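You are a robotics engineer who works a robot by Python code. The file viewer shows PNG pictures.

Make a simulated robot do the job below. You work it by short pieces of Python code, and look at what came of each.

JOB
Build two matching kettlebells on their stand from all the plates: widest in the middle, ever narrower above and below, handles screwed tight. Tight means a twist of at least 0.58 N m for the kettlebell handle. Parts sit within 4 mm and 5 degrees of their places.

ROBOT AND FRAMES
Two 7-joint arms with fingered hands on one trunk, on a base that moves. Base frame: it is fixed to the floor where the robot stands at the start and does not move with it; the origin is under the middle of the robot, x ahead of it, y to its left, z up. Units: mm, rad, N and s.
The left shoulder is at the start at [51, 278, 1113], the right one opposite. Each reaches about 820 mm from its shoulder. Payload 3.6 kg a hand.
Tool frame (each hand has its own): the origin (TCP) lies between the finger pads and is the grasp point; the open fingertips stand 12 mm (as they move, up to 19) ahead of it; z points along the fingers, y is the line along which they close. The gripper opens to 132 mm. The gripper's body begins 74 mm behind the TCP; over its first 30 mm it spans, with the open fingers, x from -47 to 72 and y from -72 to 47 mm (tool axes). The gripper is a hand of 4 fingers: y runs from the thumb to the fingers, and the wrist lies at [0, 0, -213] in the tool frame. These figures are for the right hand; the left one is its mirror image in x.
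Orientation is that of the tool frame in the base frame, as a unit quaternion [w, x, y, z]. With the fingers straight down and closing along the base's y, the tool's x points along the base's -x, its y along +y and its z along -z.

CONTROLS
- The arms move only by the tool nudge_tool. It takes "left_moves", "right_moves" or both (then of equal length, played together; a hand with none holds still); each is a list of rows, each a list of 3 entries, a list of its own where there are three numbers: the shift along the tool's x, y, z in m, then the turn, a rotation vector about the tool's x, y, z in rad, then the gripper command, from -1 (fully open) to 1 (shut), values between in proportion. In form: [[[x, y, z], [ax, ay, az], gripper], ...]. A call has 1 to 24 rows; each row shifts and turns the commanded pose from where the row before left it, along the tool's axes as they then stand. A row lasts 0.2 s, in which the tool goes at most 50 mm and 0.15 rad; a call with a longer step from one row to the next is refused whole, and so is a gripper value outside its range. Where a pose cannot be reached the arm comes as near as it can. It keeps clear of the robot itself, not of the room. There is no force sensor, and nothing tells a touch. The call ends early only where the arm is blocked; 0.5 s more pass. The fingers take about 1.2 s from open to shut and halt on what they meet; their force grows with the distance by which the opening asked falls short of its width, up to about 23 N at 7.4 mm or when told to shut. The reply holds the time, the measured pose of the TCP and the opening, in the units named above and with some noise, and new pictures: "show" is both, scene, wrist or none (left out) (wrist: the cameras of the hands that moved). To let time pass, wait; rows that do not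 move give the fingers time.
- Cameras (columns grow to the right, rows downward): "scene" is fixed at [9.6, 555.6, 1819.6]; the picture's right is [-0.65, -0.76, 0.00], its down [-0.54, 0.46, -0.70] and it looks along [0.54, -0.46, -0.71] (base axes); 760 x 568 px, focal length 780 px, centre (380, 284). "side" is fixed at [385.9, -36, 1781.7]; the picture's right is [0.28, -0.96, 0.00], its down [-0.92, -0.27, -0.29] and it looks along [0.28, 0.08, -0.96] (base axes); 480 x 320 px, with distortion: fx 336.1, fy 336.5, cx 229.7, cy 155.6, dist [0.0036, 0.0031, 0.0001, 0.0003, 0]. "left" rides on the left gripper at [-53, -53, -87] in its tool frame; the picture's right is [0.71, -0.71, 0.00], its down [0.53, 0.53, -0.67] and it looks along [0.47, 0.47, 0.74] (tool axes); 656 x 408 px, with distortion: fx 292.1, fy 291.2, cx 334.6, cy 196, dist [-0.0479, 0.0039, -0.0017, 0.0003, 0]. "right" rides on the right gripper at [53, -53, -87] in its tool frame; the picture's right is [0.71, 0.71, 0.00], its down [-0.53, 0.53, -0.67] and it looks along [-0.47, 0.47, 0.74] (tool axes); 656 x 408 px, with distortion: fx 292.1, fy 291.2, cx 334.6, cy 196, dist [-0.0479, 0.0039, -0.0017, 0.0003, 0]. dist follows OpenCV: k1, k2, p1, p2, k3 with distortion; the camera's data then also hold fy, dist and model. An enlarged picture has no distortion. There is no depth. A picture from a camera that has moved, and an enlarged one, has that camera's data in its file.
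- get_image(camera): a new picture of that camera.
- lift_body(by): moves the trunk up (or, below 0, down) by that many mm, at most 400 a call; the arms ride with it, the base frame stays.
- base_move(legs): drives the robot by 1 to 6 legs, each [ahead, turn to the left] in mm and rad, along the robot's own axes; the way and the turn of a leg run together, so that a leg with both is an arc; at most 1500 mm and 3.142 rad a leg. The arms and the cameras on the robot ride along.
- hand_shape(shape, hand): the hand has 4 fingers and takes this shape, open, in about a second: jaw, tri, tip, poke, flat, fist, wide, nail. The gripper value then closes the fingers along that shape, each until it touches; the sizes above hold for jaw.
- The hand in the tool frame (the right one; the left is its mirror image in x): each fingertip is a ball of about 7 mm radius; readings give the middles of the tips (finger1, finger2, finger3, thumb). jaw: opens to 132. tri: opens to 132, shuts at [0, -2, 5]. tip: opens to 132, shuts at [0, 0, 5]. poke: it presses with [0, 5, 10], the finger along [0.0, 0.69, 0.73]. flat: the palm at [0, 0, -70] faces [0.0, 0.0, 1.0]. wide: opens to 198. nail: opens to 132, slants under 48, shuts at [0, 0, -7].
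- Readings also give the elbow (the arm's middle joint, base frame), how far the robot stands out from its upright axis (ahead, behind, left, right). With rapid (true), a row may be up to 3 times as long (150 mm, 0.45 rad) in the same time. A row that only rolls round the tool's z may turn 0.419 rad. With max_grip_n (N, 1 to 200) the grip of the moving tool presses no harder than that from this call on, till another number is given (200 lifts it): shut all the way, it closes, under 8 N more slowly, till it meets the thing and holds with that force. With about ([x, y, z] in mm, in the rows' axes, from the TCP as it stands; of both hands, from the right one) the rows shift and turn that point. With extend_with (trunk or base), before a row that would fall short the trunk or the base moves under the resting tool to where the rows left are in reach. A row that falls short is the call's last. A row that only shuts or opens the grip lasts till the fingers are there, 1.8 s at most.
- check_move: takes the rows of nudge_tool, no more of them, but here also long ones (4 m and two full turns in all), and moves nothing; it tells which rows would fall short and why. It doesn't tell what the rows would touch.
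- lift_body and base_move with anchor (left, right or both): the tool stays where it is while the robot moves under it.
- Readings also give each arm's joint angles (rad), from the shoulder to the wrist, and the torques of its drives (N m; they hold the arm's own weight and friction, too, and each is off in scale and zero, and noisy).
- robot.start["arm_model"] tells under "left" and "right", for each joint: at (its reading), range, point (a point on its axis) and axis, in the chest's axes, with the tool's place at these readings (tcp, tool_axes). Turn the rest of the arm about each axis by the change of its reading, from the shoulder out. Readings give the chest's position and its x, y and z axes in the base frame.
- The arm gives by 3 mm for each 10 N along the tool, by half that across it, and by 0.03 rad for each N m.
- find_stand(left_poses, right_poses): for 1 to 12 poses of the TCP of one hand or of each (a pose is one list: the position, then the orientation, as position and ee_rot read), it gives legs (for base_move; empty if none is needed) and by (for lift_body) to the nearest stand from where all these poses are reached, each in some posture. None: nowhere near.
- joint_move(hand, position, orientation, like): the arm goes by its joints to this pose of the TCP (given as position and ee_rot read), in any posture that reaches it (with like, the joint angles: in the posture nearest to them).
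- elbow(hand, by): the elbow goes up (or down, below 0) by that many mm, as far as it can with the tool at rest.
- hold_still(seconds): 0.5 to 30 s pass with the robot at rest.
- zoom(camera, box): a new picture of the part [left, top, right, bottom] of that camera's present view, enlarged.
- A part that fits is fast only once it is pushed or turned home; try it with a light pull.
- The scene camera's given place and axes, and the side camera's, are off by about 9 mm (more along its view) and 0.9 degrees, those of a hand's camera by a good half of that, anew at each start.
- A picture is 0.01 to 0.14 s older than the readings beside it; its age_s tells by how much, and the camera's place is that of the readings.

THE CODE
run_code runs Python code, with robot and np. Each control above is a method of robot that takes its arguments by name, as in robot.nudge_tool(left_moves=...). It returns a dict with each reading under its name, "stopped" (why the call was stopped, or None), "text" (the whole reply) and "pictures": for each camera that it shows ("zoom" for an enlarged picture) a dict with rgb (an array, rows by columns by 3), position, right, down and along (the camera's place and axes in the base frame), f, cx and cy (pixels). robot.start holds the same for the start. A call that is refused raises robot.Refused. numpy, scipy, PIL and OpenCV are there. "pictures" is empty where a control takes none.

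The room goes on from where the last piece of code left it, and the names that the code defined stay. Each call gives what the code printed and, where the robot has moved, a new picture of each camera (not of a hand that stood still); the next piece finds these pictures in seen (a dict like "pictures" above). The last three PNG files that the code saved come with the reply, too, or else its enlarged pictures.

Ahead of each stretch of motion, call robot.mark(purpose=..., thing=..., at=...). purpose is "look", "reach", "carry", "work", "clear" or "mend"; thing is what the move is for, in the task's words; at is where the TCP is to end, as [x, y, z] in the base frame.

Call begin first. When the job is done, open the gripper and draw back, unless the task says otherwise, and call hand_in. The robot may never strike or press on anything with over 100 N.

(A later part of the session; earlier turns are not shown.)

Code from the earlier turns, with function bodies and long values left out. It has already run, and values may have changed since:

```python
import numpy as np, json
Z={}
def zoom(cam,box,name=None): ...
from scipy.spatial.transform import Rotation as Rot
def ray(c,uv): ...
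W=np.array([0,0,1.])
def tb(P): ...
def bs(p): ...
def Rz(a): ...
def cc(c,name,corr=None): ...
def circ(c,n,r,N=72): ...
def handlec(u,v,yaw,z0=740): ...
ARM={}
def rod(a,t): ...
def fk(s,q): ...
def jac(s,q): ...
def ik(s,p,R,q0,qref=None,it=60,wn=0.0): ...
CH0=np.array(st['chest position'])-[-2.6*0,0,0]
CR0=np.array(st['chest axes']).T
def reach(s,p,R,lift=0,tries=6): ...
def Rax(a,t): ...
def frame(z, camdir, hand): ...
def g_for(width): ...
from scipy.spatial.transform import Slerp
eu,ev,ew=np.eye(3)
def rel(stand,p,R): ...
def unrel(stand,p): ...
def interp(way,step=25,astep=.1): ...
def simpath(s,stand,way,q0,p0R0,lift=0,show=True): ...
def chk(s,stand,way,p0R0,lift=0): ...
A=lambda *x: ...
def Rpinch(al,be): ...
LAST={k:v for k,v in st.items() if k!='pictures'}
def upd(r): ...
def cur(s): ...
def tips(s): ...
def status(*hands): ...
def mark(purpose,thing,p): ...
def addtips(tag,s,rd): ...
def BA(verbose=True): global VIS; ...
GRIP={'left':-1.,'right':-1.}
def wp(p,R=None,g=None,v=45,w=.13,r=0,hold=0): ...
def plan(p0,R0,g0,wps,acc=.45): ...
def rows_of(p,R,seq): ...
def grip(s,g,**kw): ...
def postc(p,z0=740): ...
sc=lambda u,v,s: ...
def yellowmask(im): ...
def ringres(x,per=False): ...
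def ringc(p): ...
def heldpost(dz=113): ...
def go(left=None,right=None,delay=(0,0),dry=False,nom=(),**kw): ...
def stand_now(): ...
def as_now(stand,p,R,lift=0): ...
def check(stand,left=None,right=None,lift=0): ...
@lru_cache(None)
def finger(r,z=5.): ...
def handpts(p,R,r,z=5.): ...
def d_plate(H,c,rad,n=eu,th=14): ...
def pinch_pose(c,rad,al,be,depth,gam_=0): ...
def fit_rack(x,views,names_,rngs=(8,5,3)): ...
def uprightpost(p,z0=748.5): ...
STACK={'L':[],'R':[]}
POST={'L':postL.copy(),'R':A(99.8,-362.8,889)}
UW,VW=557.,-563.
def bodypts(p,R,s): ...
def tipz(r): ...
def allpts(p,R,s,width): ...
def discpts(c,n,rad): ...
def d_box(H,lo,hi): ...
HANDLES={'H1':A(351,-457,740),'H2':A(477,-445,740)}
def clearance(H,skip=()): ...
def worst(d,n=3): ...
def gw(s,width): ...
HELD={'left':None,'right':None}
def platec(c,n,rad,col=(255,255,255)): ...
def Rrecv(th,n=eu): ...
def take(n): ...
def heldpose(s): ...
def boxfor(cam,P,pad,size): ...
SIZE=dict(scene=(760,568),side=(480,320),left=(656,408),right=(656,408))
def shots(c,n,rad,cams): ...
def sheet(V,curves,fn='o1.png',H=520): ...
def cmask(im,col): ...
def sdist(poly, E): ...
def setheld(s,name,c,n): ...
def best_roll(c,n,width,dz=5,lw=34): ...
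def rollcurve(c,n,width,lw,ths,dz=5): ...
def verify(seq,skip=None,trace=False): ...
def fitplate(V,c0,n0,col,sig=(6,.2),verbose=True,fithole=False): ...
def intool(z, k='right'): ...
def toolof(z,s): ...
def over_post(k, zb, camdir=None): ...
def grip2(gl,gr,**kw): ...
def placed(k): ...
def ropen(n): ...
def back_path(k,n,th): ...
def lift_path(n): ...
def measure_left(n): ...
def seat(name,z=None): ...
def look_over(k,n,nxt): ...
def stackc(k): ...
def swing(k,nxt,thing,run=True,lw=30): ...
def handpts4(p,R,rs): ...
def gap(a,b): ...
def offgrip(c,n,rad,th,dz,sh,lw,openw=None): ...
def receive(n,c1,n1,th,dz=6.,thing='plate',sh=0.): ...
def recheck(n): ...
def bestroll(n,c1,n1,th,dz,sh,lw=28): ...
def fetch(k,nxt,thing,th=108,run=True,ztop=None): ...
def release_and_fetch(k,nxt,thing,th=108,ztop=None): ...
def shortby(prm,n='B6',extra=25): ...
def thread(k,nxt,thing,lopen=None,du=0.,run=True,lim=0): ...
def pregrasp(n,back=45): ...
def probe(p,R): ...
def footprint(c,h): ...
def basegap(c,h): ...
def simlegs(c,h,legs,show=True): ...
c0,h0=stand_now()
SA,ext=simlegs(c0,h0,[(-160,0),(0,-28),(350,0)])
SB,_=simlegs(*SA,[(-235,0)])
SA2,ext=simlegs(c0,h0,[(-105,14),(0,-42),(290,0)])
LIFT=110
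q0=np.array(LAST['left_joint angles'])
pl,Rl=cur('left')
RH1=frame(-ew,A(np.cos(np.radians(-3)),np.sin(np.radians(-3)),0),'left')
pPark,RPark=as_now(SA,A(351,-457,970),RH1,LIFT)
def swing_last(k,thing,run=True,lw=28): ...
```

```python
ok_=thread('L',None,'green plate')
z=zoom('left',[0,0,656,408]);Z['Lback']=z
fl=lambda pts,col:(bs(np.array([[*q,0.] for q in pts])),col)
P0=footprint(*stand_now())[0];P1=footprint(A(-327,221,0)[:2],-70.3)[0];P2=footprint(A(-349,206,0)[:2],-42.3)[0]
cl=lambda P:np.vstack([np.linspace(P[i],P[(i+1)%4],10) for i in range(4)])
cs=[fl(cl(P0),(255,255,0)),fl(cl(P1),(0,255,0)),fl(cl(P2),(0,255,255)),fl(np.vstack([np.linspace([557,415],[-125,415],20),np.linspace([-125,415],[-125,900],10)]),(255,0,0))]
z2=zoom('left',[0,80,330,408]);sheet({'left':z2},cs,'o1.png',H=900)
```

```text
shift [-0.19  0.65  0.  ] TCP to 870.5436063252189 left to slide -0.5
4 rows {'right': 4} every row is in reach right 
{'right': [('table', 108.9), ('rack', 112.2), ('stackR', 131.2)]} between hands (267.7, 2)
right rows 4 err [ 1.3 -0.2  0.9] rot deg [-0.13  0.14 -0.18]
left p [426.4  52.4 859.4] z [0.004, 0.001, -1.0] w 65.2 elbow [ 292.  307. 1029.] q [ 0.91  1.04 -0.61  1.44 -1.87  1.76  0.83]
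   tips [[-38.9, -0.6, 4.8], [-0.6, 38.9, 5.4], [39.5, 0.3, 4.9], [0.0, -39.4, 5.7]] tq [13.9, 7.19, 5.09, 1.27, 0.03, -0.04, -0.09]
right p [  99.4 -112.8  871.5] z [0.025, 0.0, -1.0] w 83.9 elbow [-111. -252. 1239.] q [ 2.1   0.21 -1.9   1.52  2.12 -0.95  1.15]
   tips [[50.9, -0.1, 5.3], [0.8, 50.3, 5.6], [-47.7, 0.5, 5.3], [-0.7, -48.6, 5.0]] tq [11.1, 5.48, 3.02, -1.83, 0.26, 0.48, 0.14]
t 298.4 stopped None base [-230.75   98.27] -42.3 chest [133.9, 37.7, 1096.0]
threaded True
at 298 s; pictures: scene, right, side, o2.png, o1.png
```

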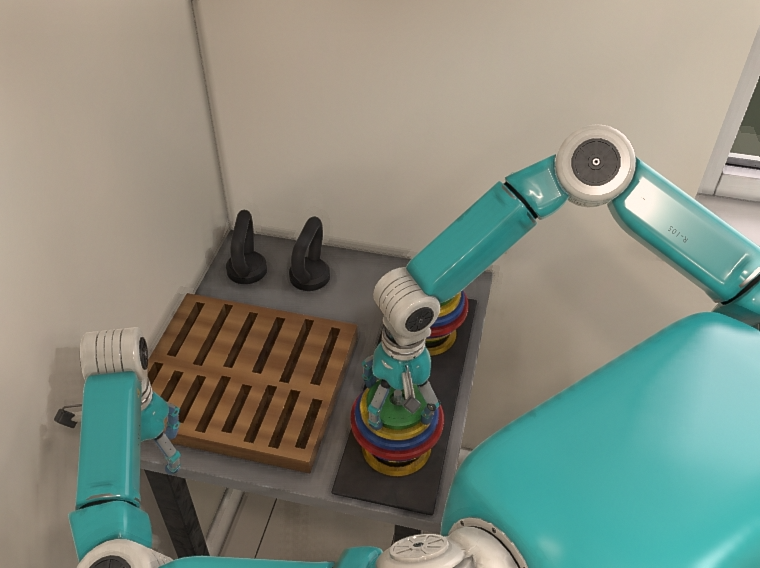

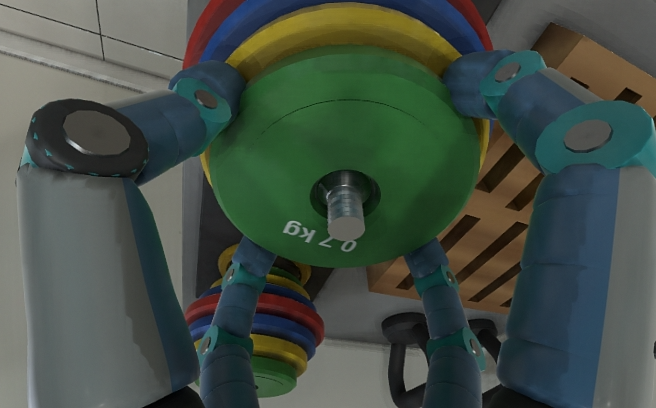

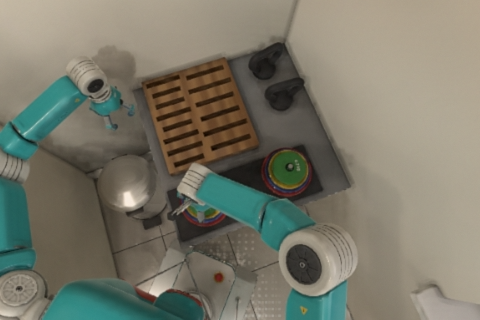

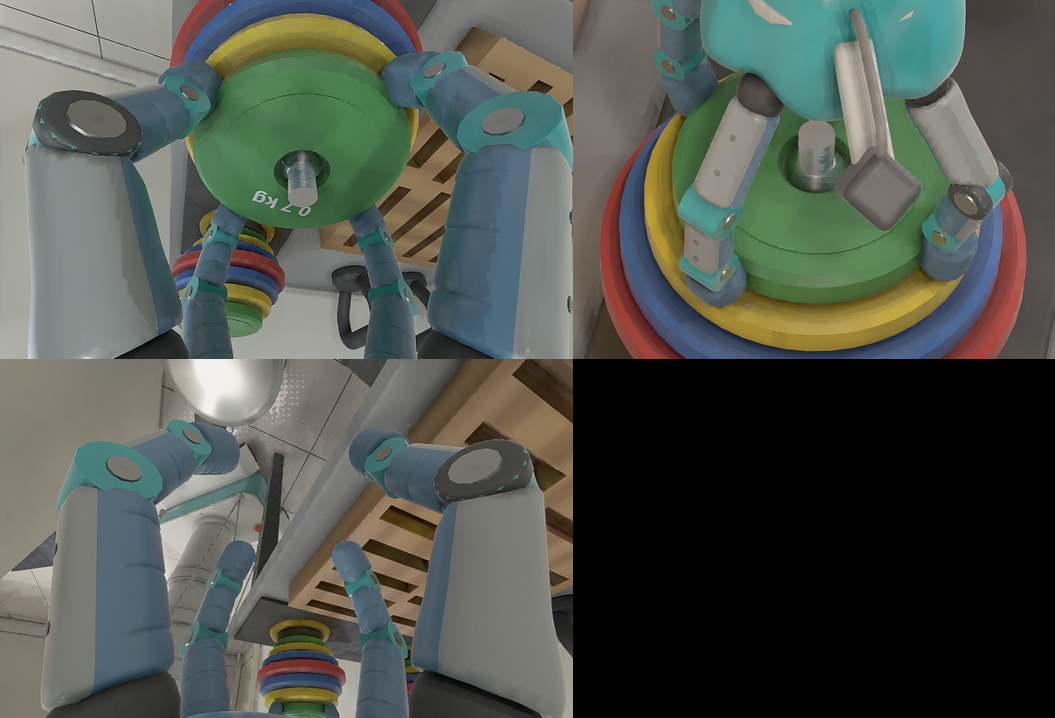

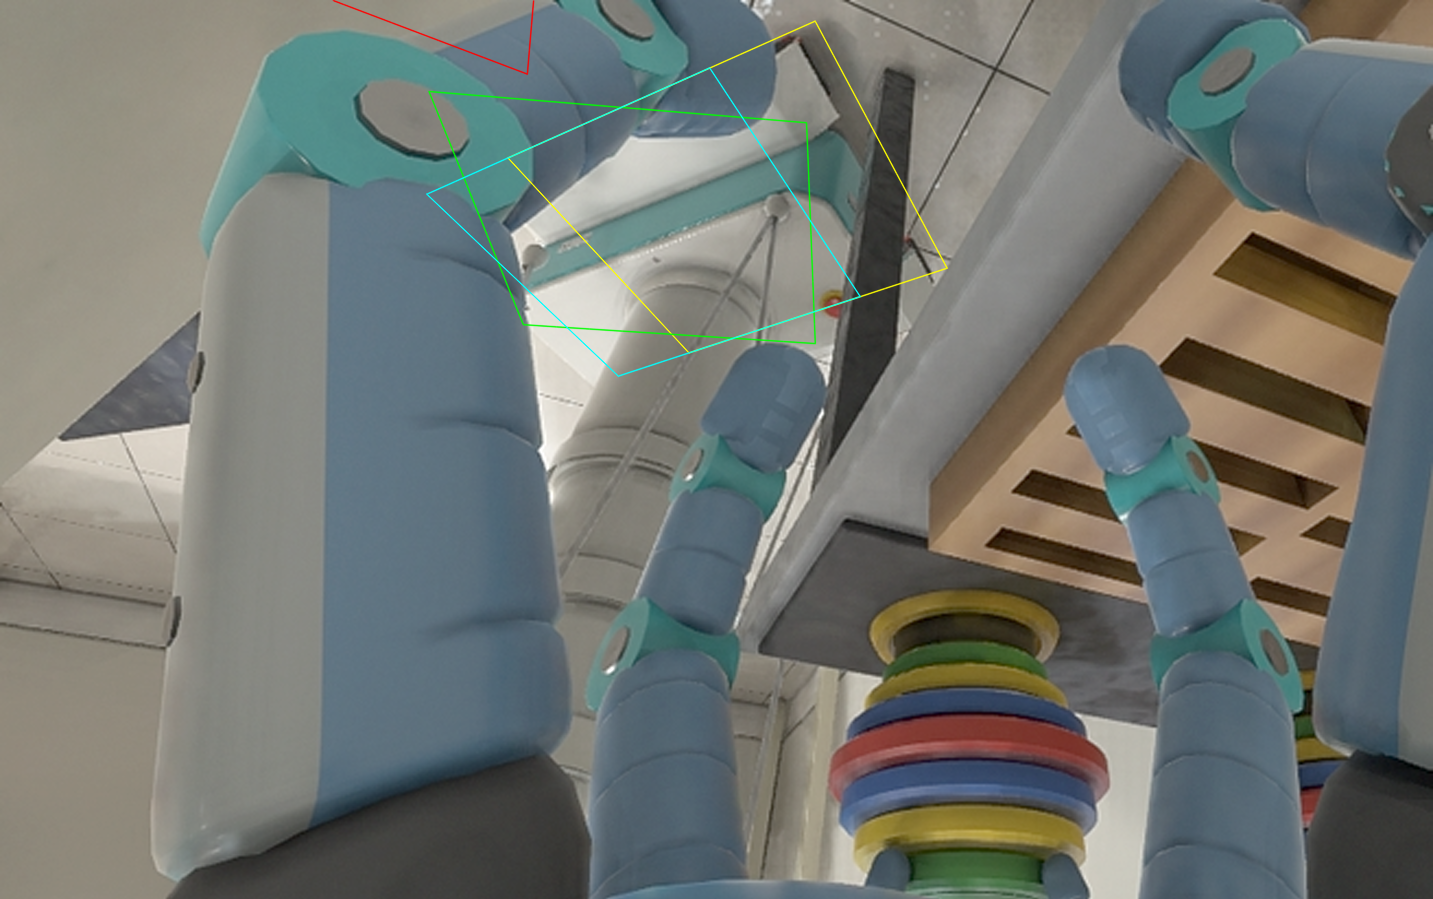

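```python
z3=zoom('side',[130,220,290,320]);z4=zoom('left',[150,130,330,408]);Z['strut_side']=z3;Z['strut_left']=z4
print(z3['rgb'].shape,z4['rgb'].shape)
```

```text
(320, 480, 3) (412, 656, 3)
at 298 s; pictures: 1050_zoom.png, 1051_zoom.png
```

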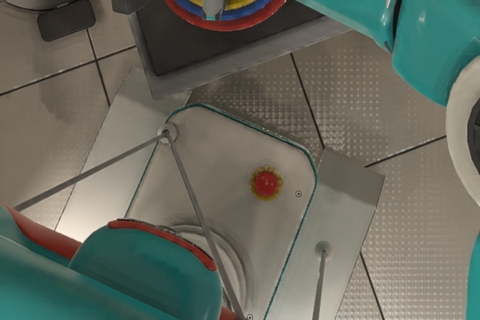

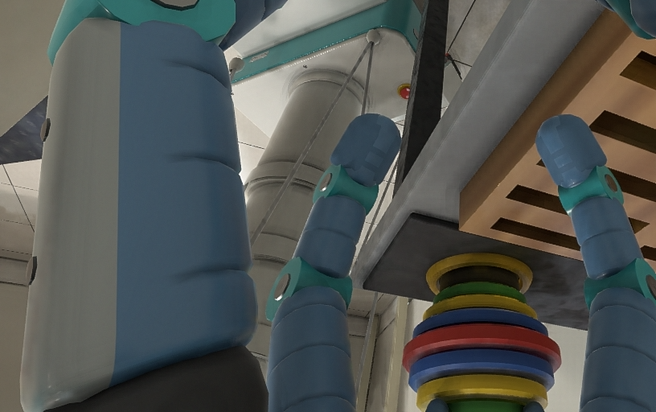

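```python
cS,cL=cc(z3,'side'),cc(z4,'left')
def linetri(pS,pL):
    pl=[]
    for cam,pp in((cS,pS),(cL,pL)):
        r0,r1=[ray(cam,np.array(x,float)) for x in pp];r0=r0[1] if isinstance(r0,tuple) else r0;r1=r1[1] if isinstance(r1,tuple) else r1
        n=np.cross(np.ravel(r0),np.ravel(r1));pl.append((n,n@cam['position']))
    out=[]
    for zz in (250,500,700,740,900,1000):
        M=np.array([pl[0][0],pl[1][0],[0,0,1]]);P=np.linalg.solve(M,[pl[0][1],pl[1][1],zz]);q=rel(stand_now(),tb(P),np.eye(3))[0];out.append((zz,q[:2].round(),unrel(SA,q)[:2].round()))
    return out
for o in linetri([(165,135),(15,210)],[(372,42),(252,240)]): print('rod 1',o)
for o in linetri([(167,137),(240,318)],[(372,42),(365,112)]): print('rod 2',o)
```

```text
rod 1 (250, array([180., 110.]), array([ -45., -241.]))
rod 1 (500, array([144., 129.]), array([ -39., -201.]))
rod 1 (700, array([115., 145.]), array([ -34., -168.]))
rod 1 (740, array([109., 148.]), array([ -33., -162.]))
rod 1 (900, array([ 86., 161.]), array([ -29., -136.]))
rod 1 (1000, array([ 72., 169.]), array([ -26., -120.]))
rod 2 (250, array([168.,  94.]), array([ -64., -236.]))
rod 2 (500, array([189.,  74.]), array([ -76., -262.]))
rod 2 (700, array([205.,  58.]), array([ -86., -282.]))
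rod 2 (740, array([208.,  55.]), array([ -88., -286.]))
rod 2 (900, array([221.,  42.]), array([ -95., -303.]))
rod 2 (1000, array([229.,  34.]), array([-100., -313.]))
at 298 s; pictures: none, as the robot has not moved
```

```python
S0=stand_now()
for legs in ([(-135,8),(0,-36),(325,0)],[(-150,8),(0,-36),(330,0)]):
    SAn,ext=simlegs(*S0,legs);print('max v',ext[...,1].max().round(),'min u',ext[...,0].min().round())
p,R=cur('right');Rv=frame(-ew,A(-.35,.94,0),'right')
rest=unrel(S0,A(170,-345,620));mid=unrel(S0,A(290,-300,925));print(mid,rest)
wr=[wp([p[0],p[1],928],Rv,r=25,v=30),wp(mid,Rv,r=110,v=45),wp(rest,Rv,v=45)]
held=HELD['right'];HELD['right']=None;g0=GRIP['right'];GRIP['right']=ropen('G4');STACK['L'].append('G4')
seq=go(right=wr,dry=True);verify(seq,{'right':['stackL']})
HELD['right']=held;GRIP['right']=g0;STACK['L'].pop()
q=np.array(LAST['right_joint angles'])
for i,(pp,RR,g) in enumerate(seq['right']):
    a,B=rel(S0,pp,RR);q,e=ik('right',CR0.T@(a-CH0),CR0.T@B,q)
    if i%3==0 or i==len(seq['right'])-1: el=CH0+CR0@fk('right',q)[2][3];print(i,q.round(2),'elbow robot',el.round(),'now',unrel(S0,el).round(),'later',unrel(SAn,el).round(),round(e,1))
```

```text
(-135, 8) -> [-341.  176.] -34.3 {'leg1': 26, 'leg2': 343, 'cab': 88, 'wall': 331, 'bin': 115} left shoulder [-143.  377. 1114.]
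(0, -36) -> [-314.  197.] -70.3 {'leg1': 78, 'leg2': 451, 'cab': 34, 'wall': 412, 'bin': 210} left shoulder [ -36.  243. 1114.]
(325, 0) -> [-205. -109.] -70.3 {'leg1': 22, 'leg2': 185, 'cab': 34, 'wall': 140, 'bin': 252} left shoulder [  73.  -63. 1114.]
max v 524.0 min u -675.0
(-150, 8) -> [-353.  185.] -34.3 {'leg1': 27, 'leg2': 344, 'cab': 88, 'wall': 331, 'bin': 115} left shoulder [-155.  386. 1114.]
(0, -36) -> [-326.  206.] -70.3 {'leg1': 93, 'leg2': 466, 'cab': 42, 'wall': 421, 'bin': 222} left shoulder [ -48.  252. 1114.]
(330, 0) -> [-215. -105.] -70.3 {'leg1': 30, 'leg2': 193, 'cab': 42, 'wall': 145, 'bin': 260} left shoulder [  63.  -58. 1114.]
max v 533.0 min u -687.0
[-218.38 -318.8   925.  ] [-337.4  -271.26  620.  ]
19 rows {'right': 19} right hand would fall short: row 11, 12, 13, 14, 15, 16, 17, 18 (row 11: joint 3, 4 at its end (1 is at the shoulder); short by 17.0 mm and 0.0 rad; another posture of the arm reaches the last pose; with extend_with the robot looks for a place from which the rows are in reach) right 
{'right': [('postL', 34.3), ('rack', 109.4), ('table', 112.9)]} between hands (261.9, 0)
0 [ 2.11  0.22 -1.89  1.52  2.13 -0.96  1.13] elbow robot [ 324. -179. 1241.] now [-112. -252. 1241.] later [-274. -470. 1241.] 0.0
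3 [ 2.19  0.45 -1.89  1.77  2.14 -0.98  1.14] elbow robot [ 315. -240. 1288.] now [-159. -291. 1288.] later [-335. -482. 1288.] 0.0
6 [ 2.24  0.82 -2.05  2.2   1.99 -0.87  1.16] elbow robot [ 287. -349. 1316.] now [-254. -353. 1316.] later [-447. -492. 1316.] 0.0
9 [ 2.28  1.24 -2.29  2.47  1.76 -0.89  1.03] elbow robot [ 220. -467. 1304.] now [-383. -395. 1304.] later [-581. -469. 1304.] 0.0
12 [ 2.16  1.29 -2.29  2.47  1.73 -1.02  0.98] elbow robot [ 223. -486. 1278.] now [-393. -411. 1278.] later [-598. -478. 1278.] 85.6
15 [ 2.16  0.5  -2.29  2.47  1.6  -0.8   1.71] elbow robot [ 324. -266. 1276.] now [-170. -316. 1276.] later [-357. -499. 1276.] 190.1
18 [ 1.12  1.13 -2.35  2.26  0.3  -0.81  1.68] elbow robot [ 239. -521. 1052.] now [-406. -448. 1052.] later [-626. -505. 1052.] 0.0
at 298 s; pictures: scene, side
```

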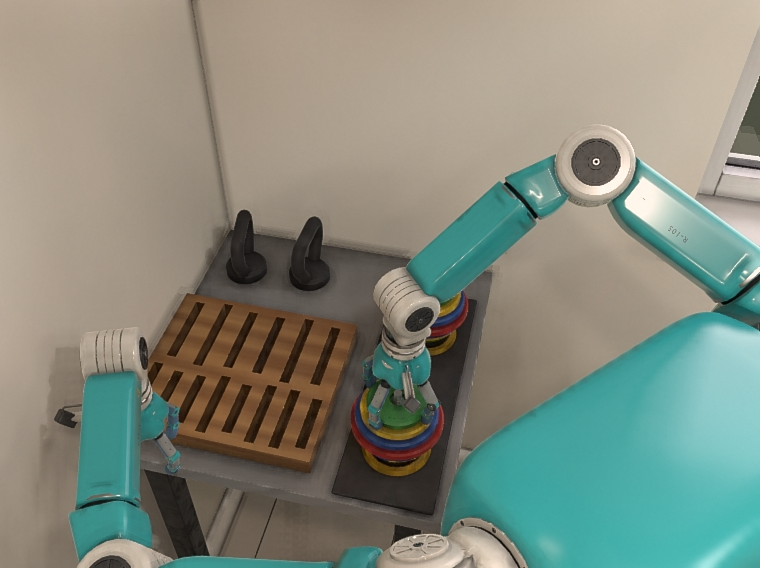

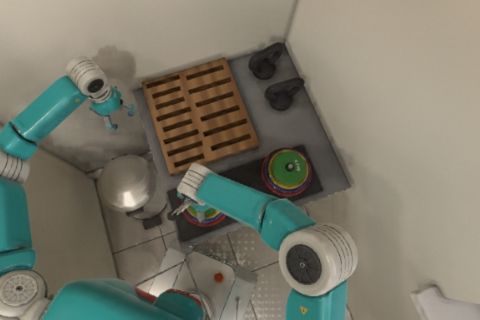

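```python
def armpts(s,q,stand,lift=0):
    p,R,pts,_=fk(s,q);W_=lambda x:unrel(stand,CH0+[0,0,lift]+CR0@x);Rt=Rz(np.radians(stand[1]))@CR0@R
    sh,el,wr_=W_(pts[1]),W_(pts[3]),W_(pts[5]);L=[np.r_[sh*(1-t)+el*t,68] for t in np.linspace(0,1,6)]+[np.r_[el*(1-t)+wr_*t,55] for t in np.linspace(0,1,6)]
    return np.vstack([L,allpts(W_(p),Rt,s,110)]),W_(p),Rt,el
def envgap(H):
    d=clearance(H);d['sill']=d_box(H,[-2000,-563,850],[-300,-535,895]).min();return worst(d)
q=np.array(LAST['right_joint angles']);p,R=cur('right');off=A(-150,-165,940)
for pp in np.vstack([np.linspace(p,[p[0],p[1],935],4),np.linspace([p[0],p[1],935],off,10)]):
    a,B=rel(S0,pp,Rv);q,e=ik('right',CR0.T@(a-CH0),CR0.T@B,q)
qo=q;print(qo,e)
for qr in ([-.35,.2,-.3,1.3,2.0,-.7,1.1],[-.2,.25,-.4,1.0,2.0,-.6,1.1],[-.45,.25,-.4,1.6,2.6,-1.0,1.1]):
    qr=np.array(qr);print(qr)
    for t in np.linspace(0,1,7):
        H,pt,Rt,el=armpts('right',qo*(1-t)+qr*t,S0);print('  ',round(t,2),pt.round(),'robot',rel(S0,pt,Rt)[0].round(),'elbow',rel(S0,el,Rt)[0].round(),envgap(H)[:2])
    H,pt,Rt,el=armpts('right',qr,SAn,LIFT);print('  later',pt.round(),el.round(),envgap(H),'min u',(H[:,0]-H[:,3]).min().round(),Rt[:,2].round(2))
```

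```text
[ 2.39  0.81 -2.    2.44  2.05 -0.83  1.36] 18.780518554136446
[-0.35  0.2  -0.3   1.3   2.   -0.7   1.1 ]
   0.0 [-137. -165.  944.] robot [ 246. -131.  944.] elbow [ 261. -337. 1350.] [('stackL', 155.9), ('rightwall', 168.9)]
   0.17 [-89. -82. 907.] robot [227. -38. 907.] elbow [ 336. -338. 1235.] [('stackL', 77.1), ('postL', 112.1)]
   0.33 [-34. -16. 903.] robot [223.  48. 903.] elbow [ 355. -348. 1095.] [('stackL', 47.9), ('postL', 77.0)]
   0.5 [ 32. -12. 902.] robot [268.  96. 902.] elbow [ 311. -361.  959.] [('stackL', 10.4), ('postL', 33.3)]
   0.67 [ 77. -77. 846.] robot [346.  78. 846.] elbow [ 211. -366.  853.] [('postL', -16.2), ('stackL', -15.2)]
   0.83 [  36. -162.  704.] robot [373. -13. 704.] elbow [  74. -359.  798.] [('table', -25.9), ('stackL', 19.8)]
   1.0 [-141. -179.  526.] robot [ 253. -145.  526.] elbow [ -72. -333.  806.] [('table', 157.5), ('stackL', 255.6)]
  later [-266. -392.  636.] [-553. -149.  916.] [('rightwall', 106.9), ('sill', 163.2), ('table', 236.3)] min u -621.0 [ 0.89 -0.31 -0.34]
[-0.2   0.25 -0.4   1.    2.   -0.6   1.1 ]
   0.0 [-137. -165.  944.] robot [ 246. -131.  944.] elbow [ 261. -337. 1350.] [('stackL', 155.9), ('rightwall', 168.9)]
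   0.17 [-64. -94. 912.] robot [253. -29. 912.] elbow [ 333. -338. 1242.] [('stackL', 59.8), ('postL', 91.1)]
   0.33 [ 12. -47. 900.] robot [277.  56. 900.] elbow [ 355. -349. 1112.] [('stackL', 12.1), ('postL', 26.2)]
   0.5 [ 84. -63. 874.] robot [341.  93. 874.] elbow [ 322. -361.  981.] [('stackL', -15.0), ('postL', -2.9)]
   0.67 [ 113. -137.  785.] robot [413.  58. 785.] elbow [ 236. -369.  873.] [('table', -22.0), ('stackL', -13.7)]
   0.83 [  38. -209.  617.] robot [406. -46. 617.] elbow [ 114. -366.  808.] [('table', -12.8), ('stackR', 94.4)]
   1.0 [-175. -189.  437.] robot [ 235. -175.  437.] elbow [ -25. -348.  798.] [('table', 244.1), ('rightwall', 281.0)]
  later [-301. -385.  547.] [-552. -199.  908.] [('rightwall', 113.8), ('sill', 207.6), ('table', 281.7)] min u -620.0 [ 0.8  -0.22 -0.56]
[-0.45  0.25 -0.4   1.6   2.6  -1.    1.1 ]
   0.0 [-137. -165.  944.] robot [ 246. -131.  944.] elbow [ 261. -337. 1350.] [('stackL', 155.9), ('rightwall', 168.9)]
   0.17 [-132.  -79.  904.] robot [193. -65. 904.] elbow [ 337. -342. 1230.] [('stackL', 112.3), ('rightwall', 113.8)]
   0.33 [-116.   -3.  907.] robot [153.   2. 907.] elbow [ 352. -357. 1086.] [('rightwall', 92.6), ('stackL', 112.9)]
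   0.5 [-78.  26. 932.] robot [162.  49. 932.] elbow [ 300. -372.  947.] [('stackL', 99.1), ('sill', 101.7)]
   0.67 [-32. -13. 928.] robot [222.  52. 928.] elbow [ 190. -379.  844.] [('stackL', 58.1), ('table', 86.4)]
   0.83 [-29. -97. 855.] robot [281.  -8. 855.] elbow [  45. -370.  799.] [('stackL', 17.4), ('table', 38.7)]
   1.0 [-125. -164.  723.] robot [ 254. -123.  723.] elbow [-104. -343.  821.] [('table', 97.7), ('stackL', 168.2)]
  later [-245. -386.  833.] [-573. -122.  931.] [('sill', 103.7), ('rightwall', 115.5), ('table', 208.4)] min u -641.0 [ 0.87 -0.36  0.33]
at 298 s; pictures: none, as the robot has not moved
```

```python
def elbow_to(s,q,stand,zt,lift=0):
    q=np.array(q);p,R,_,_=fk(s,q)
    for it in range(400):
        _,_,pts,J=jac(s,q);nv=np.linalg.svd(J)[2][-1];z0=(CH0+CR0@pts[3])[2]+lift
        if abs(z0-zt)<3: break
        z1=(CH0+CR0@fk(s,q+nv*.01)[2][3])[2]+lift;q1=q+nv*.02*np.sign((zt-z0)*(z1-z0))
        if np.any(q1<ARM[s]['rng'][:,0]+.06) or np.any(q1>ARM[s]['rng'][:,1]-.06): break
        q,e=ik(s,p,R,q1)
    return q
def simseq(s,seq,q,stand,lift=0,every=3,later=None):
    for i,(pp,RR,g) in enumerate(seq):
        a,B=rel(stand,pp,RR);q,e=ik(s,CR0.T@(a-CH0-[0,0,lift]),CR0.T@B,q)
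        if i%every==0 or i==len(seq)-1:
            H,pt,Rt,el=armpts(s,q,stand,lift);print(i,q.round(2),'tcp',pt.round(),'elbow robot',rel(stand,el,Rt)[0].round(),envgap(H)[:2],round(e,1))
    if later: H,pt,Rt,el=armpts(s,q,later,LIFT);print('  later',pt.round(),el.round(),envgap(H),'min u',(H[:,0]-H[:,3]).min().round())
    return q
q=np.array(LAST['right_joint angles']);p,R=cur('right');p1=A(p[0],p[1],930)
for pp in np.linspace(p,p1,4): a,B=rel(S0,pp,Rv);q,e=ik('right',CR0.T@(a-CH0),CR0.T@B,q)
for zt in (1050,1000):
    q1=elbow_to('right',q,S0,zt);print('elbow',q1)
    for way in ([(330,-170,925),(290,-290,760),(150,-335,560)],[(330,-150,925),(290,-230,760),(190,-300,560)]):
        W_=[unrel(S0,A(*x)) for x in way];wr=[wp(W_[0],Rv,r=70),wp(W_[1],Rv,r=90),wp(W_[2],Rv)]
        simseq('right',plan(p1,Rv,0,wr),q1,S0,later=SAn)
```

```text
elbow [ 1.43  0.1  -0.92  1.49  1.28 -1.93  1.22]
0 [ 1.41  0.13 -0.91  1.53  1.29 -1.94  1.24] tcp [  91. -118.  930.] elbow robot [ 350. -214. 1048.] [('postL', 50.2), ('stackL', 62.3)] 0.0
3 [ 1.28  0.46 -0.9   1.97  1.42 -1.95  1.34] tcp [  -4. -183.  927.] elbow robot [ 350. -325. 1037.] [('stackL', 64.3), ('postL', 70.0)] 0.0
6 [ 1.04  0.82 -0.78  2.31  1.46 -1.94  1.25] tcp [-109. -253.  903.] elbow robot [ 296. -447. 1016.] [('rightwall', 63.7), ('sill', 91.1)] 0.0
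9 [ 0.66  1.07 -0.82  2.4   1.19 -1.71  1.  ] tcp [-183. -293.  804.] elbow robot [ 199. -527.  987.] [('rightwall', 69.8), ('sill', 75.4)] 0.0
12 [ 0.33  1.18 -0.95  2.36  0.84 -1.42  0.87] tcp [-255. -292.  696.] elbow robot [ 116. -556.  971.] [('sill', 94.4), ('rightwall', 103.6)] 0.0
15 [ 0.08  1.13 -1.09  2.18  0.51 -1.16  0.84] tcp [-325. -260.  591.] elbow robot [  55. -553.  943.] [('sill', 125.2), ('rightwall', 147.1)] 0.0
17 [ 0.02  1.1  -1.12  2.09  0.43 -1.07  0.84] tcp [-345. -250.  560.] elbow robot [  40. -549.  934.] [('sill', 136.5), ('rightwall', 160.8)] 0.0
  later [-480. -359.  670.] [-718. -327. 1044.] [('sill', 121.3), ('rightwall', 145.3), ('table', 421.4)] min u -786.0
0 [ 1.41  0.13 -0.91  1.53  1.29 -1.94  1.24] tcp [  92. -118.  930.] elbow robot [ 349. -214. 1048.] [('postL', 50.5), ('stackL', 62.3)] 0.0
3 [ 1.28  0.45 -0.9   1.97  1.42 -1.95  1.35] tcp [  -3. -180.  927.] elbow robot [ 350. -322. 1037.] [('stackL', 63.8), ('postL', 69.0)] 0.0
6 [ 1.03  0.78 -0.83  2.3   1.41 -1.92  1.28] tcp [-104. -240.  888.] elbow robot [ 298. -437. 1006.] [('rightwall', 69.1), ('sill', 87.7)] 0.0
9 [ 0.7   0.95 -0.97  2.37  1.07 -1.71  1.1 ] tcp [-164. -261.  776.] elbow robot [ 218. -500.  963.] [('sill', 67.2), ('rightwall', 77.1)] 0.0
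12 [ 0.42  1.03 -1.12  2.28  0.74 -1.43  0.97] tcp [-229. -260.  664.] elbow robot [ 143. -529.  938.] [('sill', 84.4), ('rightwall', 106.1)] 0.0
15 [ 0.23  1.02 -1.22  2.07  0.51 -1.16  0.91] tcp [-288. -252.  568.] elbow robot [  93. -531.  918.] [('sill', 111.2), ('rightwall', 137.6)] 0.0
16 [ 0.22  1.02 -1.23  2.05  0.5  -1.14  0.91] tcp [-292. -251.  560.] elbow robot [  90. -531.  916.] [('sill', 113.6), ('rightwall', 140.3)] 0.0
  later [-434. -385.  670.] [-684. -368. 1026.] [('sill', 95.4), ('rightwall', 119.4), ('table', 375.0)] min u -752.0
elbow [ 1.41  0.09 -0.9   1.49  1.26 -1.94  1.22]
0 [ 1.4   0.12 -0.89  1.53  1.26 -1.96  1.23] tcp [  91. -118.  930.] elbow robot [ 348. -212. 1043.] [('postL', 50.2), ('stackL', 62.3)] 0.0
3 [ 1.27  0.45 -0.89  1.97  1.41 -1.97  1.34] tcp [  -4. -183.  927.] elbow robot [ 349. -323. 1033.] [('stackL', 64.3), ('postL', 70.0)] 0.0
6 [ 1.04  0.82 -0.79  2.31  1.46 -1.93  1.25] tcp [-109. -253.  903.] elbow robot [ 296. -447. 1016.] [('rightwall', 63.4), ('sill', 91.5)] 0.0
9 [ 0.67  1.08 -0.82  2.4   1.19 -1.71  1.  ] tcp [-183. -293.  804.] elbow robot [ 199. -527.  988.] [('rightwall', 69.5), ('sill', 75.7)] 0.0
12 [ 0.33  1.18 -0.95  2.36  0.84 -1.42  0.87] tcp [-255. -292.  696.] elbow robot [ 117. -556.  971.] [('sill', 94.2), ('rightwall', 103.2)] 0.0
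15 [ 0.08  1.13 -1.09  2.18  0.51 -1.15  0.84] tcp [-325. -260.  591.] elbow robot [  56. -554.  944.] [('sill', 124.8), ('rightwall', 146.6)] 0.0
17 [ 0.03  1.1  -1.12  2.09  0.43 -1.07  0.84] tcp [-345. -250.  560.] elbow robot [  40. -549.  934.] [('sill', 136.0), ('rightwall', 160.2)] 0.0
  later [-480. -359.  670.] [-718. -328. 1044.] [('sill', 121.3), ('rightwall', 145.3), ('table', 421.4)] min u -786.0
0 [ 1.4   0.12 -0.89  1.53  1.26 -1.96  1.23] tcp [  92. -118.  930.] elbow robot [ 348. -212. 1043.] [('postL', 50.5), ('stackL', 62.3)] 0.0
3 [ 1.27  0.44 -0.89  1.97  1.41 -1.97  1.35] tcp [  -3. -180.  927.] elbow robot [ 349. -321. 1032.] [('stackL', 63.8), ('postL', 69.0)] 0.0
6 [ 1.03  0.78 -0.84  2.3   1.41 -1.92  1.28] tcp [-104. -240.  888.] elbow robot [ 298. -438. 1007.] [('rightwall', 68.9), ('sill', 87.9)] 0.0
9 [ 0.7   0.95 -0.97  2.37  1.07 -1.71  1.1 ] tcp [-164. -261.  776.] elbow robot [ 218. -500.  963.] [('sill', 67.2), ('rightwall', 76.8)] 0.0
12 [ 0.42  1.03 -1.12  2.28  0.74 -1.43  0.97] tcp [-229. -260.  664.] elbow robot [ 143. -529.  938.] [('sill', 84.2), ('rightwall', 105.8)] 0.0
15 [ 0.24  1.02 -1.22  2.07  0.51 -1.16  0.91] tcp [-288. -252.  568.] elbow robot [  94. -531.  919.] [('sill', 110.9), ('rightwall', 137.3)] 0.0
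16 [ 0.22  1.02 -1.23  2.05  0.5  -1.14  0.91] tcp [-292. -251.  560.] elbow robot [  90. -531.  917.] [('sill', 113.3), ('rightwall', 140.0)] 0.0
  later [-434. -385.  670.] [-684. -369. 1027.] [('sill', 95.4), ('rightwall', 119.4), ('table', 375.0)] min u -752.0
at 298 s; pictures: none, as the robot has not moved
```

```python
mark('clear','green plate',[POST['L'][0],POST['L'][1],925])
grip('right',ropen('G4'));placed('L');p,R=cur('right')
go(right=[wp([p[0],p[1],925],Rv,v=28)])
upd(robot.elbow(hand='right',by=-185));status();print(LAST['stopped'])
p,R=cur('right');Rr2=frame(-ew,A(np.cos(np.radians(35)),np.sin(np.radians(35)),0),'right')
W_=[unrel(S0,A(*x)) for x in [(330,-170,922),(290,-285,760),(150,-335,560)]];sl=Slerp([0,1],Rot.from_matrix([Rv,Rr2]))
wr=[wp(W_[0],sl(.3).as_matrix(),r=70),wp(W_[1],sl(.65).as_matrix(),r=90),wp(W_[2],Rr2)]
seq=go(right=wr,dry=True);verify(seq);simseq('right',seq['right'],np.array(LAST['right_joint angles']),S0,later=SAn)
```

```text
right rows 4 err [-1.5 -1.3  0.5] rot deg [ 0.11  0.03 -0.18]
left p [426.3  52.4 859.4] z [0.004, 0.001, -1.0] w 65.2 elbow [ 292.  306. 1033.] q [ 0.92  1.05 -0.63  1.45 -1.86  1.75  0.84]
   tips [[-38.9, -0.6, 4.8], [-0.6, 38.9, 5.4], [39.5, 0.3, 4.9], [0.0, -39.4, 5.7]] tq [14.23, 7.8, 5.24, 1.43, 0.05, 0.05, -0.07]
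right p [  97.3 -112.3  925.7] z [-0.001, 0.002, -1.0] w 110.5 elbow [-115. -301. 1081.] q [ 1.52  0.17 -1.05  1.5   1.42 -1.79  1.27]
   tips [[60.0, 0.0, 5.6], [-0.5, 62.7, 6.3], [-61.0, 0.8, 5.3], [0.4, -61.6, 4.7]] tq [13.45, 4.71, 4.11, 0.6, -0.04, 0.35, 0.1]
t 302.7 stopped None base [-230.75   98.27] -42.3 chest [134.0, 37.6, 1096.1]
None
18 rows {'right': 18} every row is in reach right 
{'right': [('postL', 29.7), ('stackL', 42.8), ('stackR', 105.8)]} between hands (267.6, 0)
0 [ 1.5   0.2  -1.05  1.54  1.42 -1.8   1.29] tcp [  90. -118.  926.] elbow robot [ 357. -226. 1078.] [('stackL', 44.8), ('postL', 47.5)] 0.0
3 [ 1.34  0.51 -0.98  1.97  1.47 -1.86  1.56] tcp [  -4. -182.  924.] elbow robot [ 353. -334. 1058.] [('stackL', 48.2), ('postL', 60.7)] 0.0
6 [ 1.11  0.88 -0.89  2.31  1.49 -1.83  1.7 ] tcp [-108. -252.  900.] elbow robot [ 298. -456. 1041.] [('rightwall', 55.8), ('sill', 106.7)] 0.0
9 [ 0.75  1.12 -0.94  2.4   1.2  -1.63  1.78] tcp [-182. -291.  801.] elbow robot [ 208. -530. 1007.] [('rightwall', 61.5), ('sill', 83.5)] 0.0
12 [ 0.4   1.2  -1.04  2.36  0.84 -1.38  1.92] tcp [-254. -289.  694.] elbow robot [ 128. -557.  979.] [('sill', 91.7), ('rightwall', 95.6)] 0.0
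15 [ 0.1   1.14 -1.11  2.18  0.5  -1.15  2.11] tcp [-325. -259.  590.] elbow robot [  59. -554.  945.] [('sill', 122.5), ('rightwall', 143.9)] 0.0
17 [ 0.03  1.1  -1.12  2.09  0.43 -1.07  2.16] tcp [-345. -250.  560.] elbow robot [  41. -549.  934.] [('sill', 135.7), ('rightwall', 159.9)] 0.0
  later [-480. -359.  670.] [-718. -328. 1044.] [('sill', 121.3), ('rightwall', 145.6), ('table', 388.9)] min u -786.0
at 303 s; pictures: scene, right, side
```

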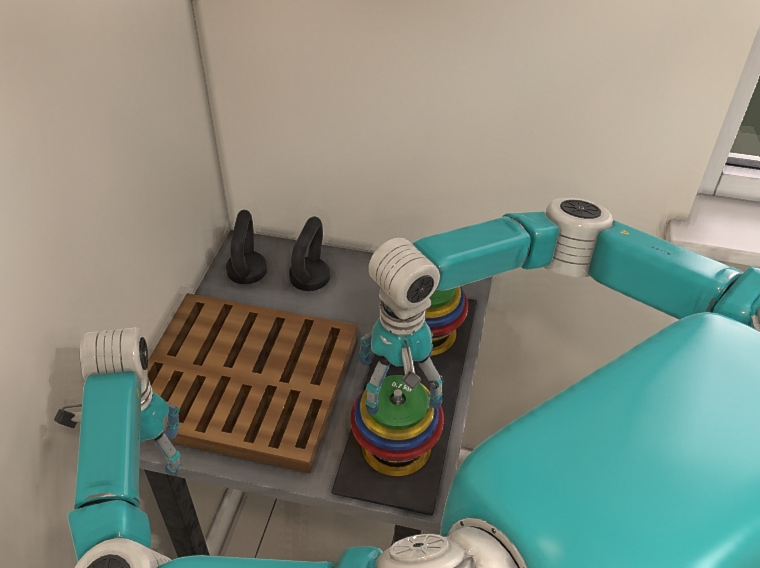

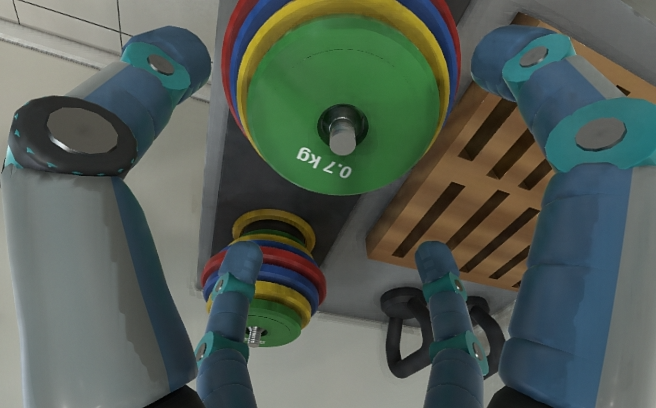

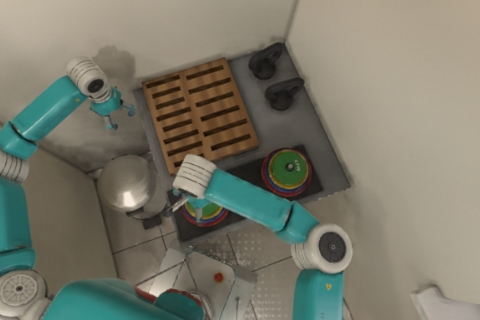

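```python
Z['rLtop']=zoom('right',[0,0,656,408])
mark('clear','right hand away from the stacks',W_[2])
go(right=wr);status()
```

```text
right rows 18 err [ 1.5 -1.6 -2.3] rot deg [-0.04 -0.11  0.39]
left p [427.3  54.3 860.2] z [0.004, 0.001, -1.0] w 65.2 elbow [ 292.  306. 1033.] q [ 0.92  1.05 -0.63  1.45 -1.86  1.75  0.83]
   tips [[-38.9, -0.6, 4.8], [-0.6, 38.9, 5.4], [39.5, 0.3, 4.9], [0.0, -39.4, 5.7]] tq [13.66, 7.43, 4.96, 1.33, 0.04, 0.01, -0.07]
right p [-344.  -252.   557.7] z [0.002, -0.001, -1.0] w 110.5 elbow [-553. -357.  940.] q [ 0.14  1.14 -1.27  2.11  0.42 -1.04  2.26]
   tips [[60.0, 0.0, 5.6], [-0.5, 62.7, 6.3], [-61.0, 0.8, 5.3], [0.4, -61.6, 4.7]] tq [2.52, 8.75, 0.93, 2.97, 0.0, 0.35, 0.04]
t 307.4 stopped None base [-230.75   98.27] -42.2 chest [133.7, 37.6, 1096.4]
at 307 s; pictures: scene, right, side, 1059_zoom.png
```

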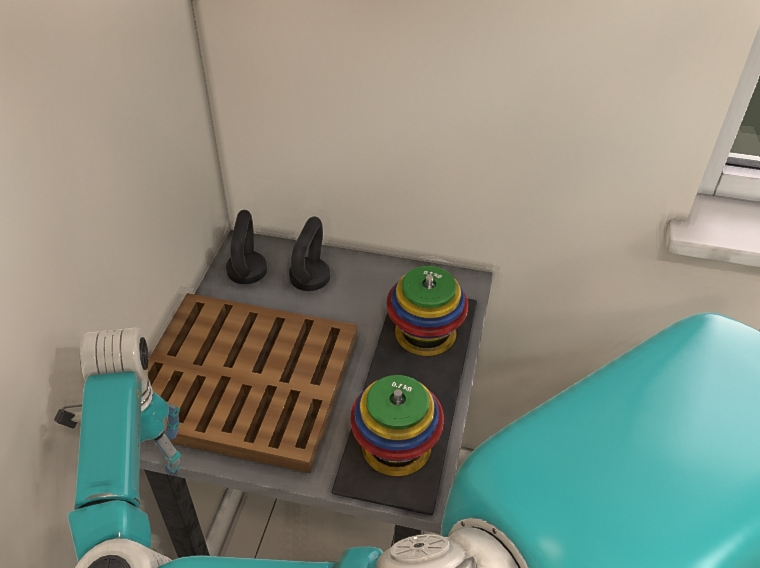

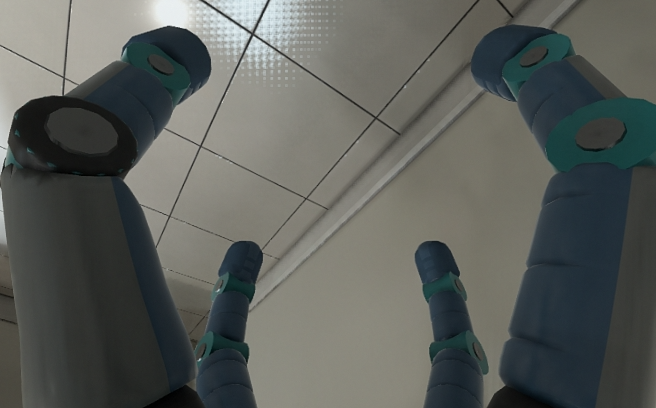

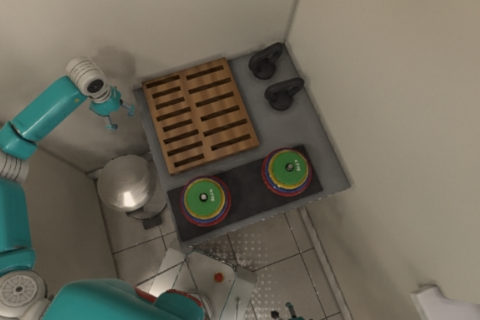

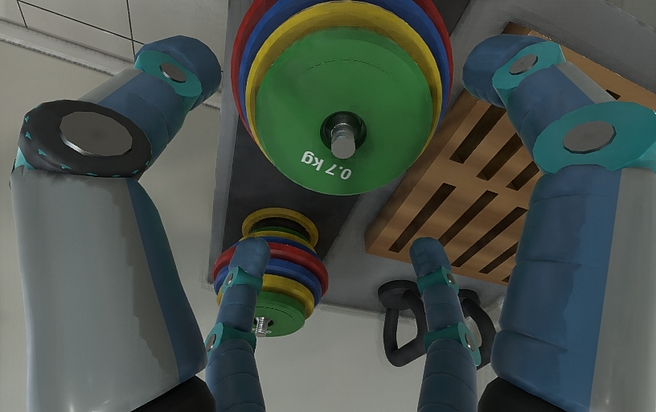

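```python
for k in 'LR':
    V=shots(A(POST[k][0],POST[k][1],830),ew,85,['scene','side']);Z['st'+k]=V
    sheet(V,stackc(k)+[(x,(0,255,255)) for x in uprightpost(POST[k])[-1:]],'o%s.png'%k,H=560)
```

```text
at 307 s; pictures: oL.png, oR.png
```

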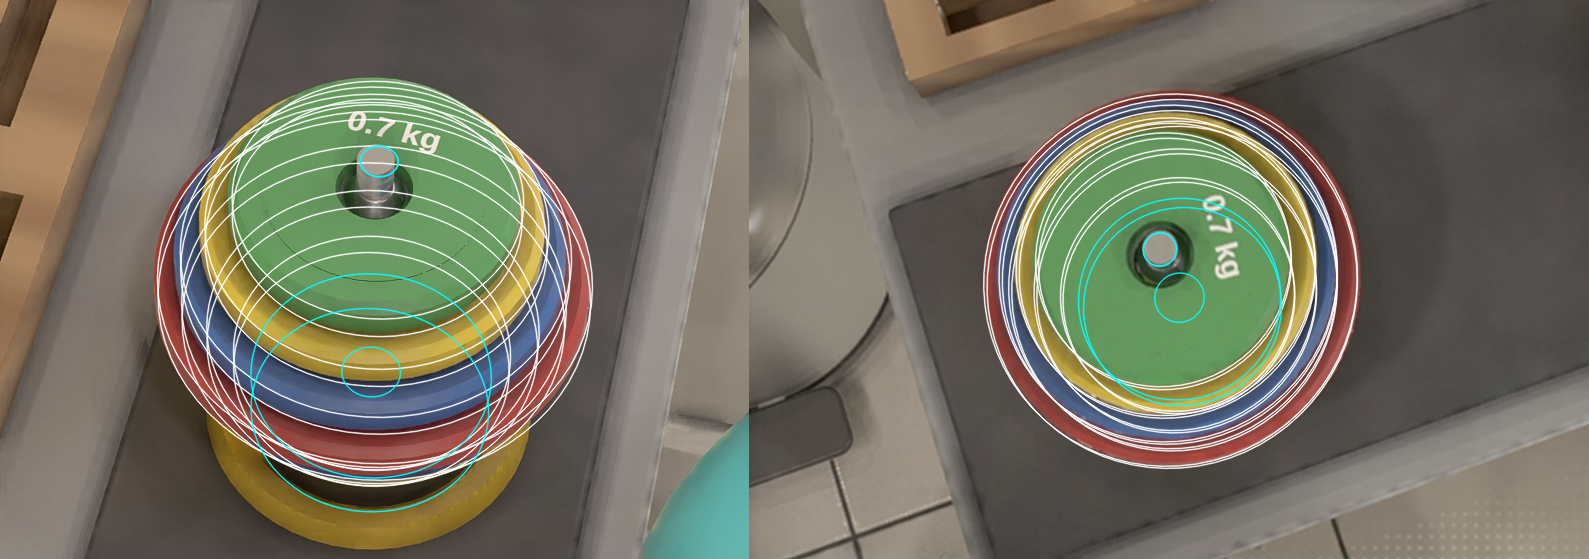

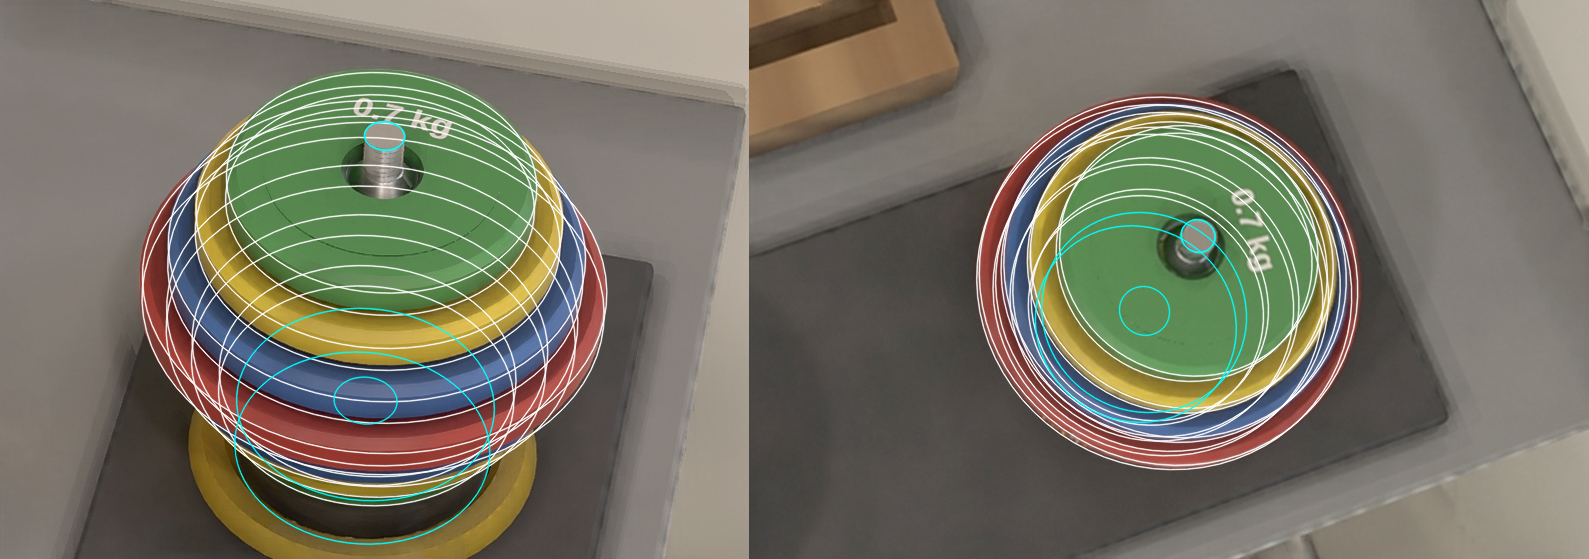

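```python
HY={'H1':87,'H2':101}
for k in('H1','H2'):
    P=HANDLES[k];V={cam:zoom(cam,boxfor(cam,np.vstack([circ(bs(P+[0,0,z]),W,62) for z in(0,128)]),2,SIZE[cam])) for cam in('scene','side')};Z['h'+k]=V
    sheet(V,handlec(P[0],P[1],np.radians(HY[k])),'o%s.png'%k,H=640)
```

```text
at 307 s; pictures: oH1.png, oH2.png
```

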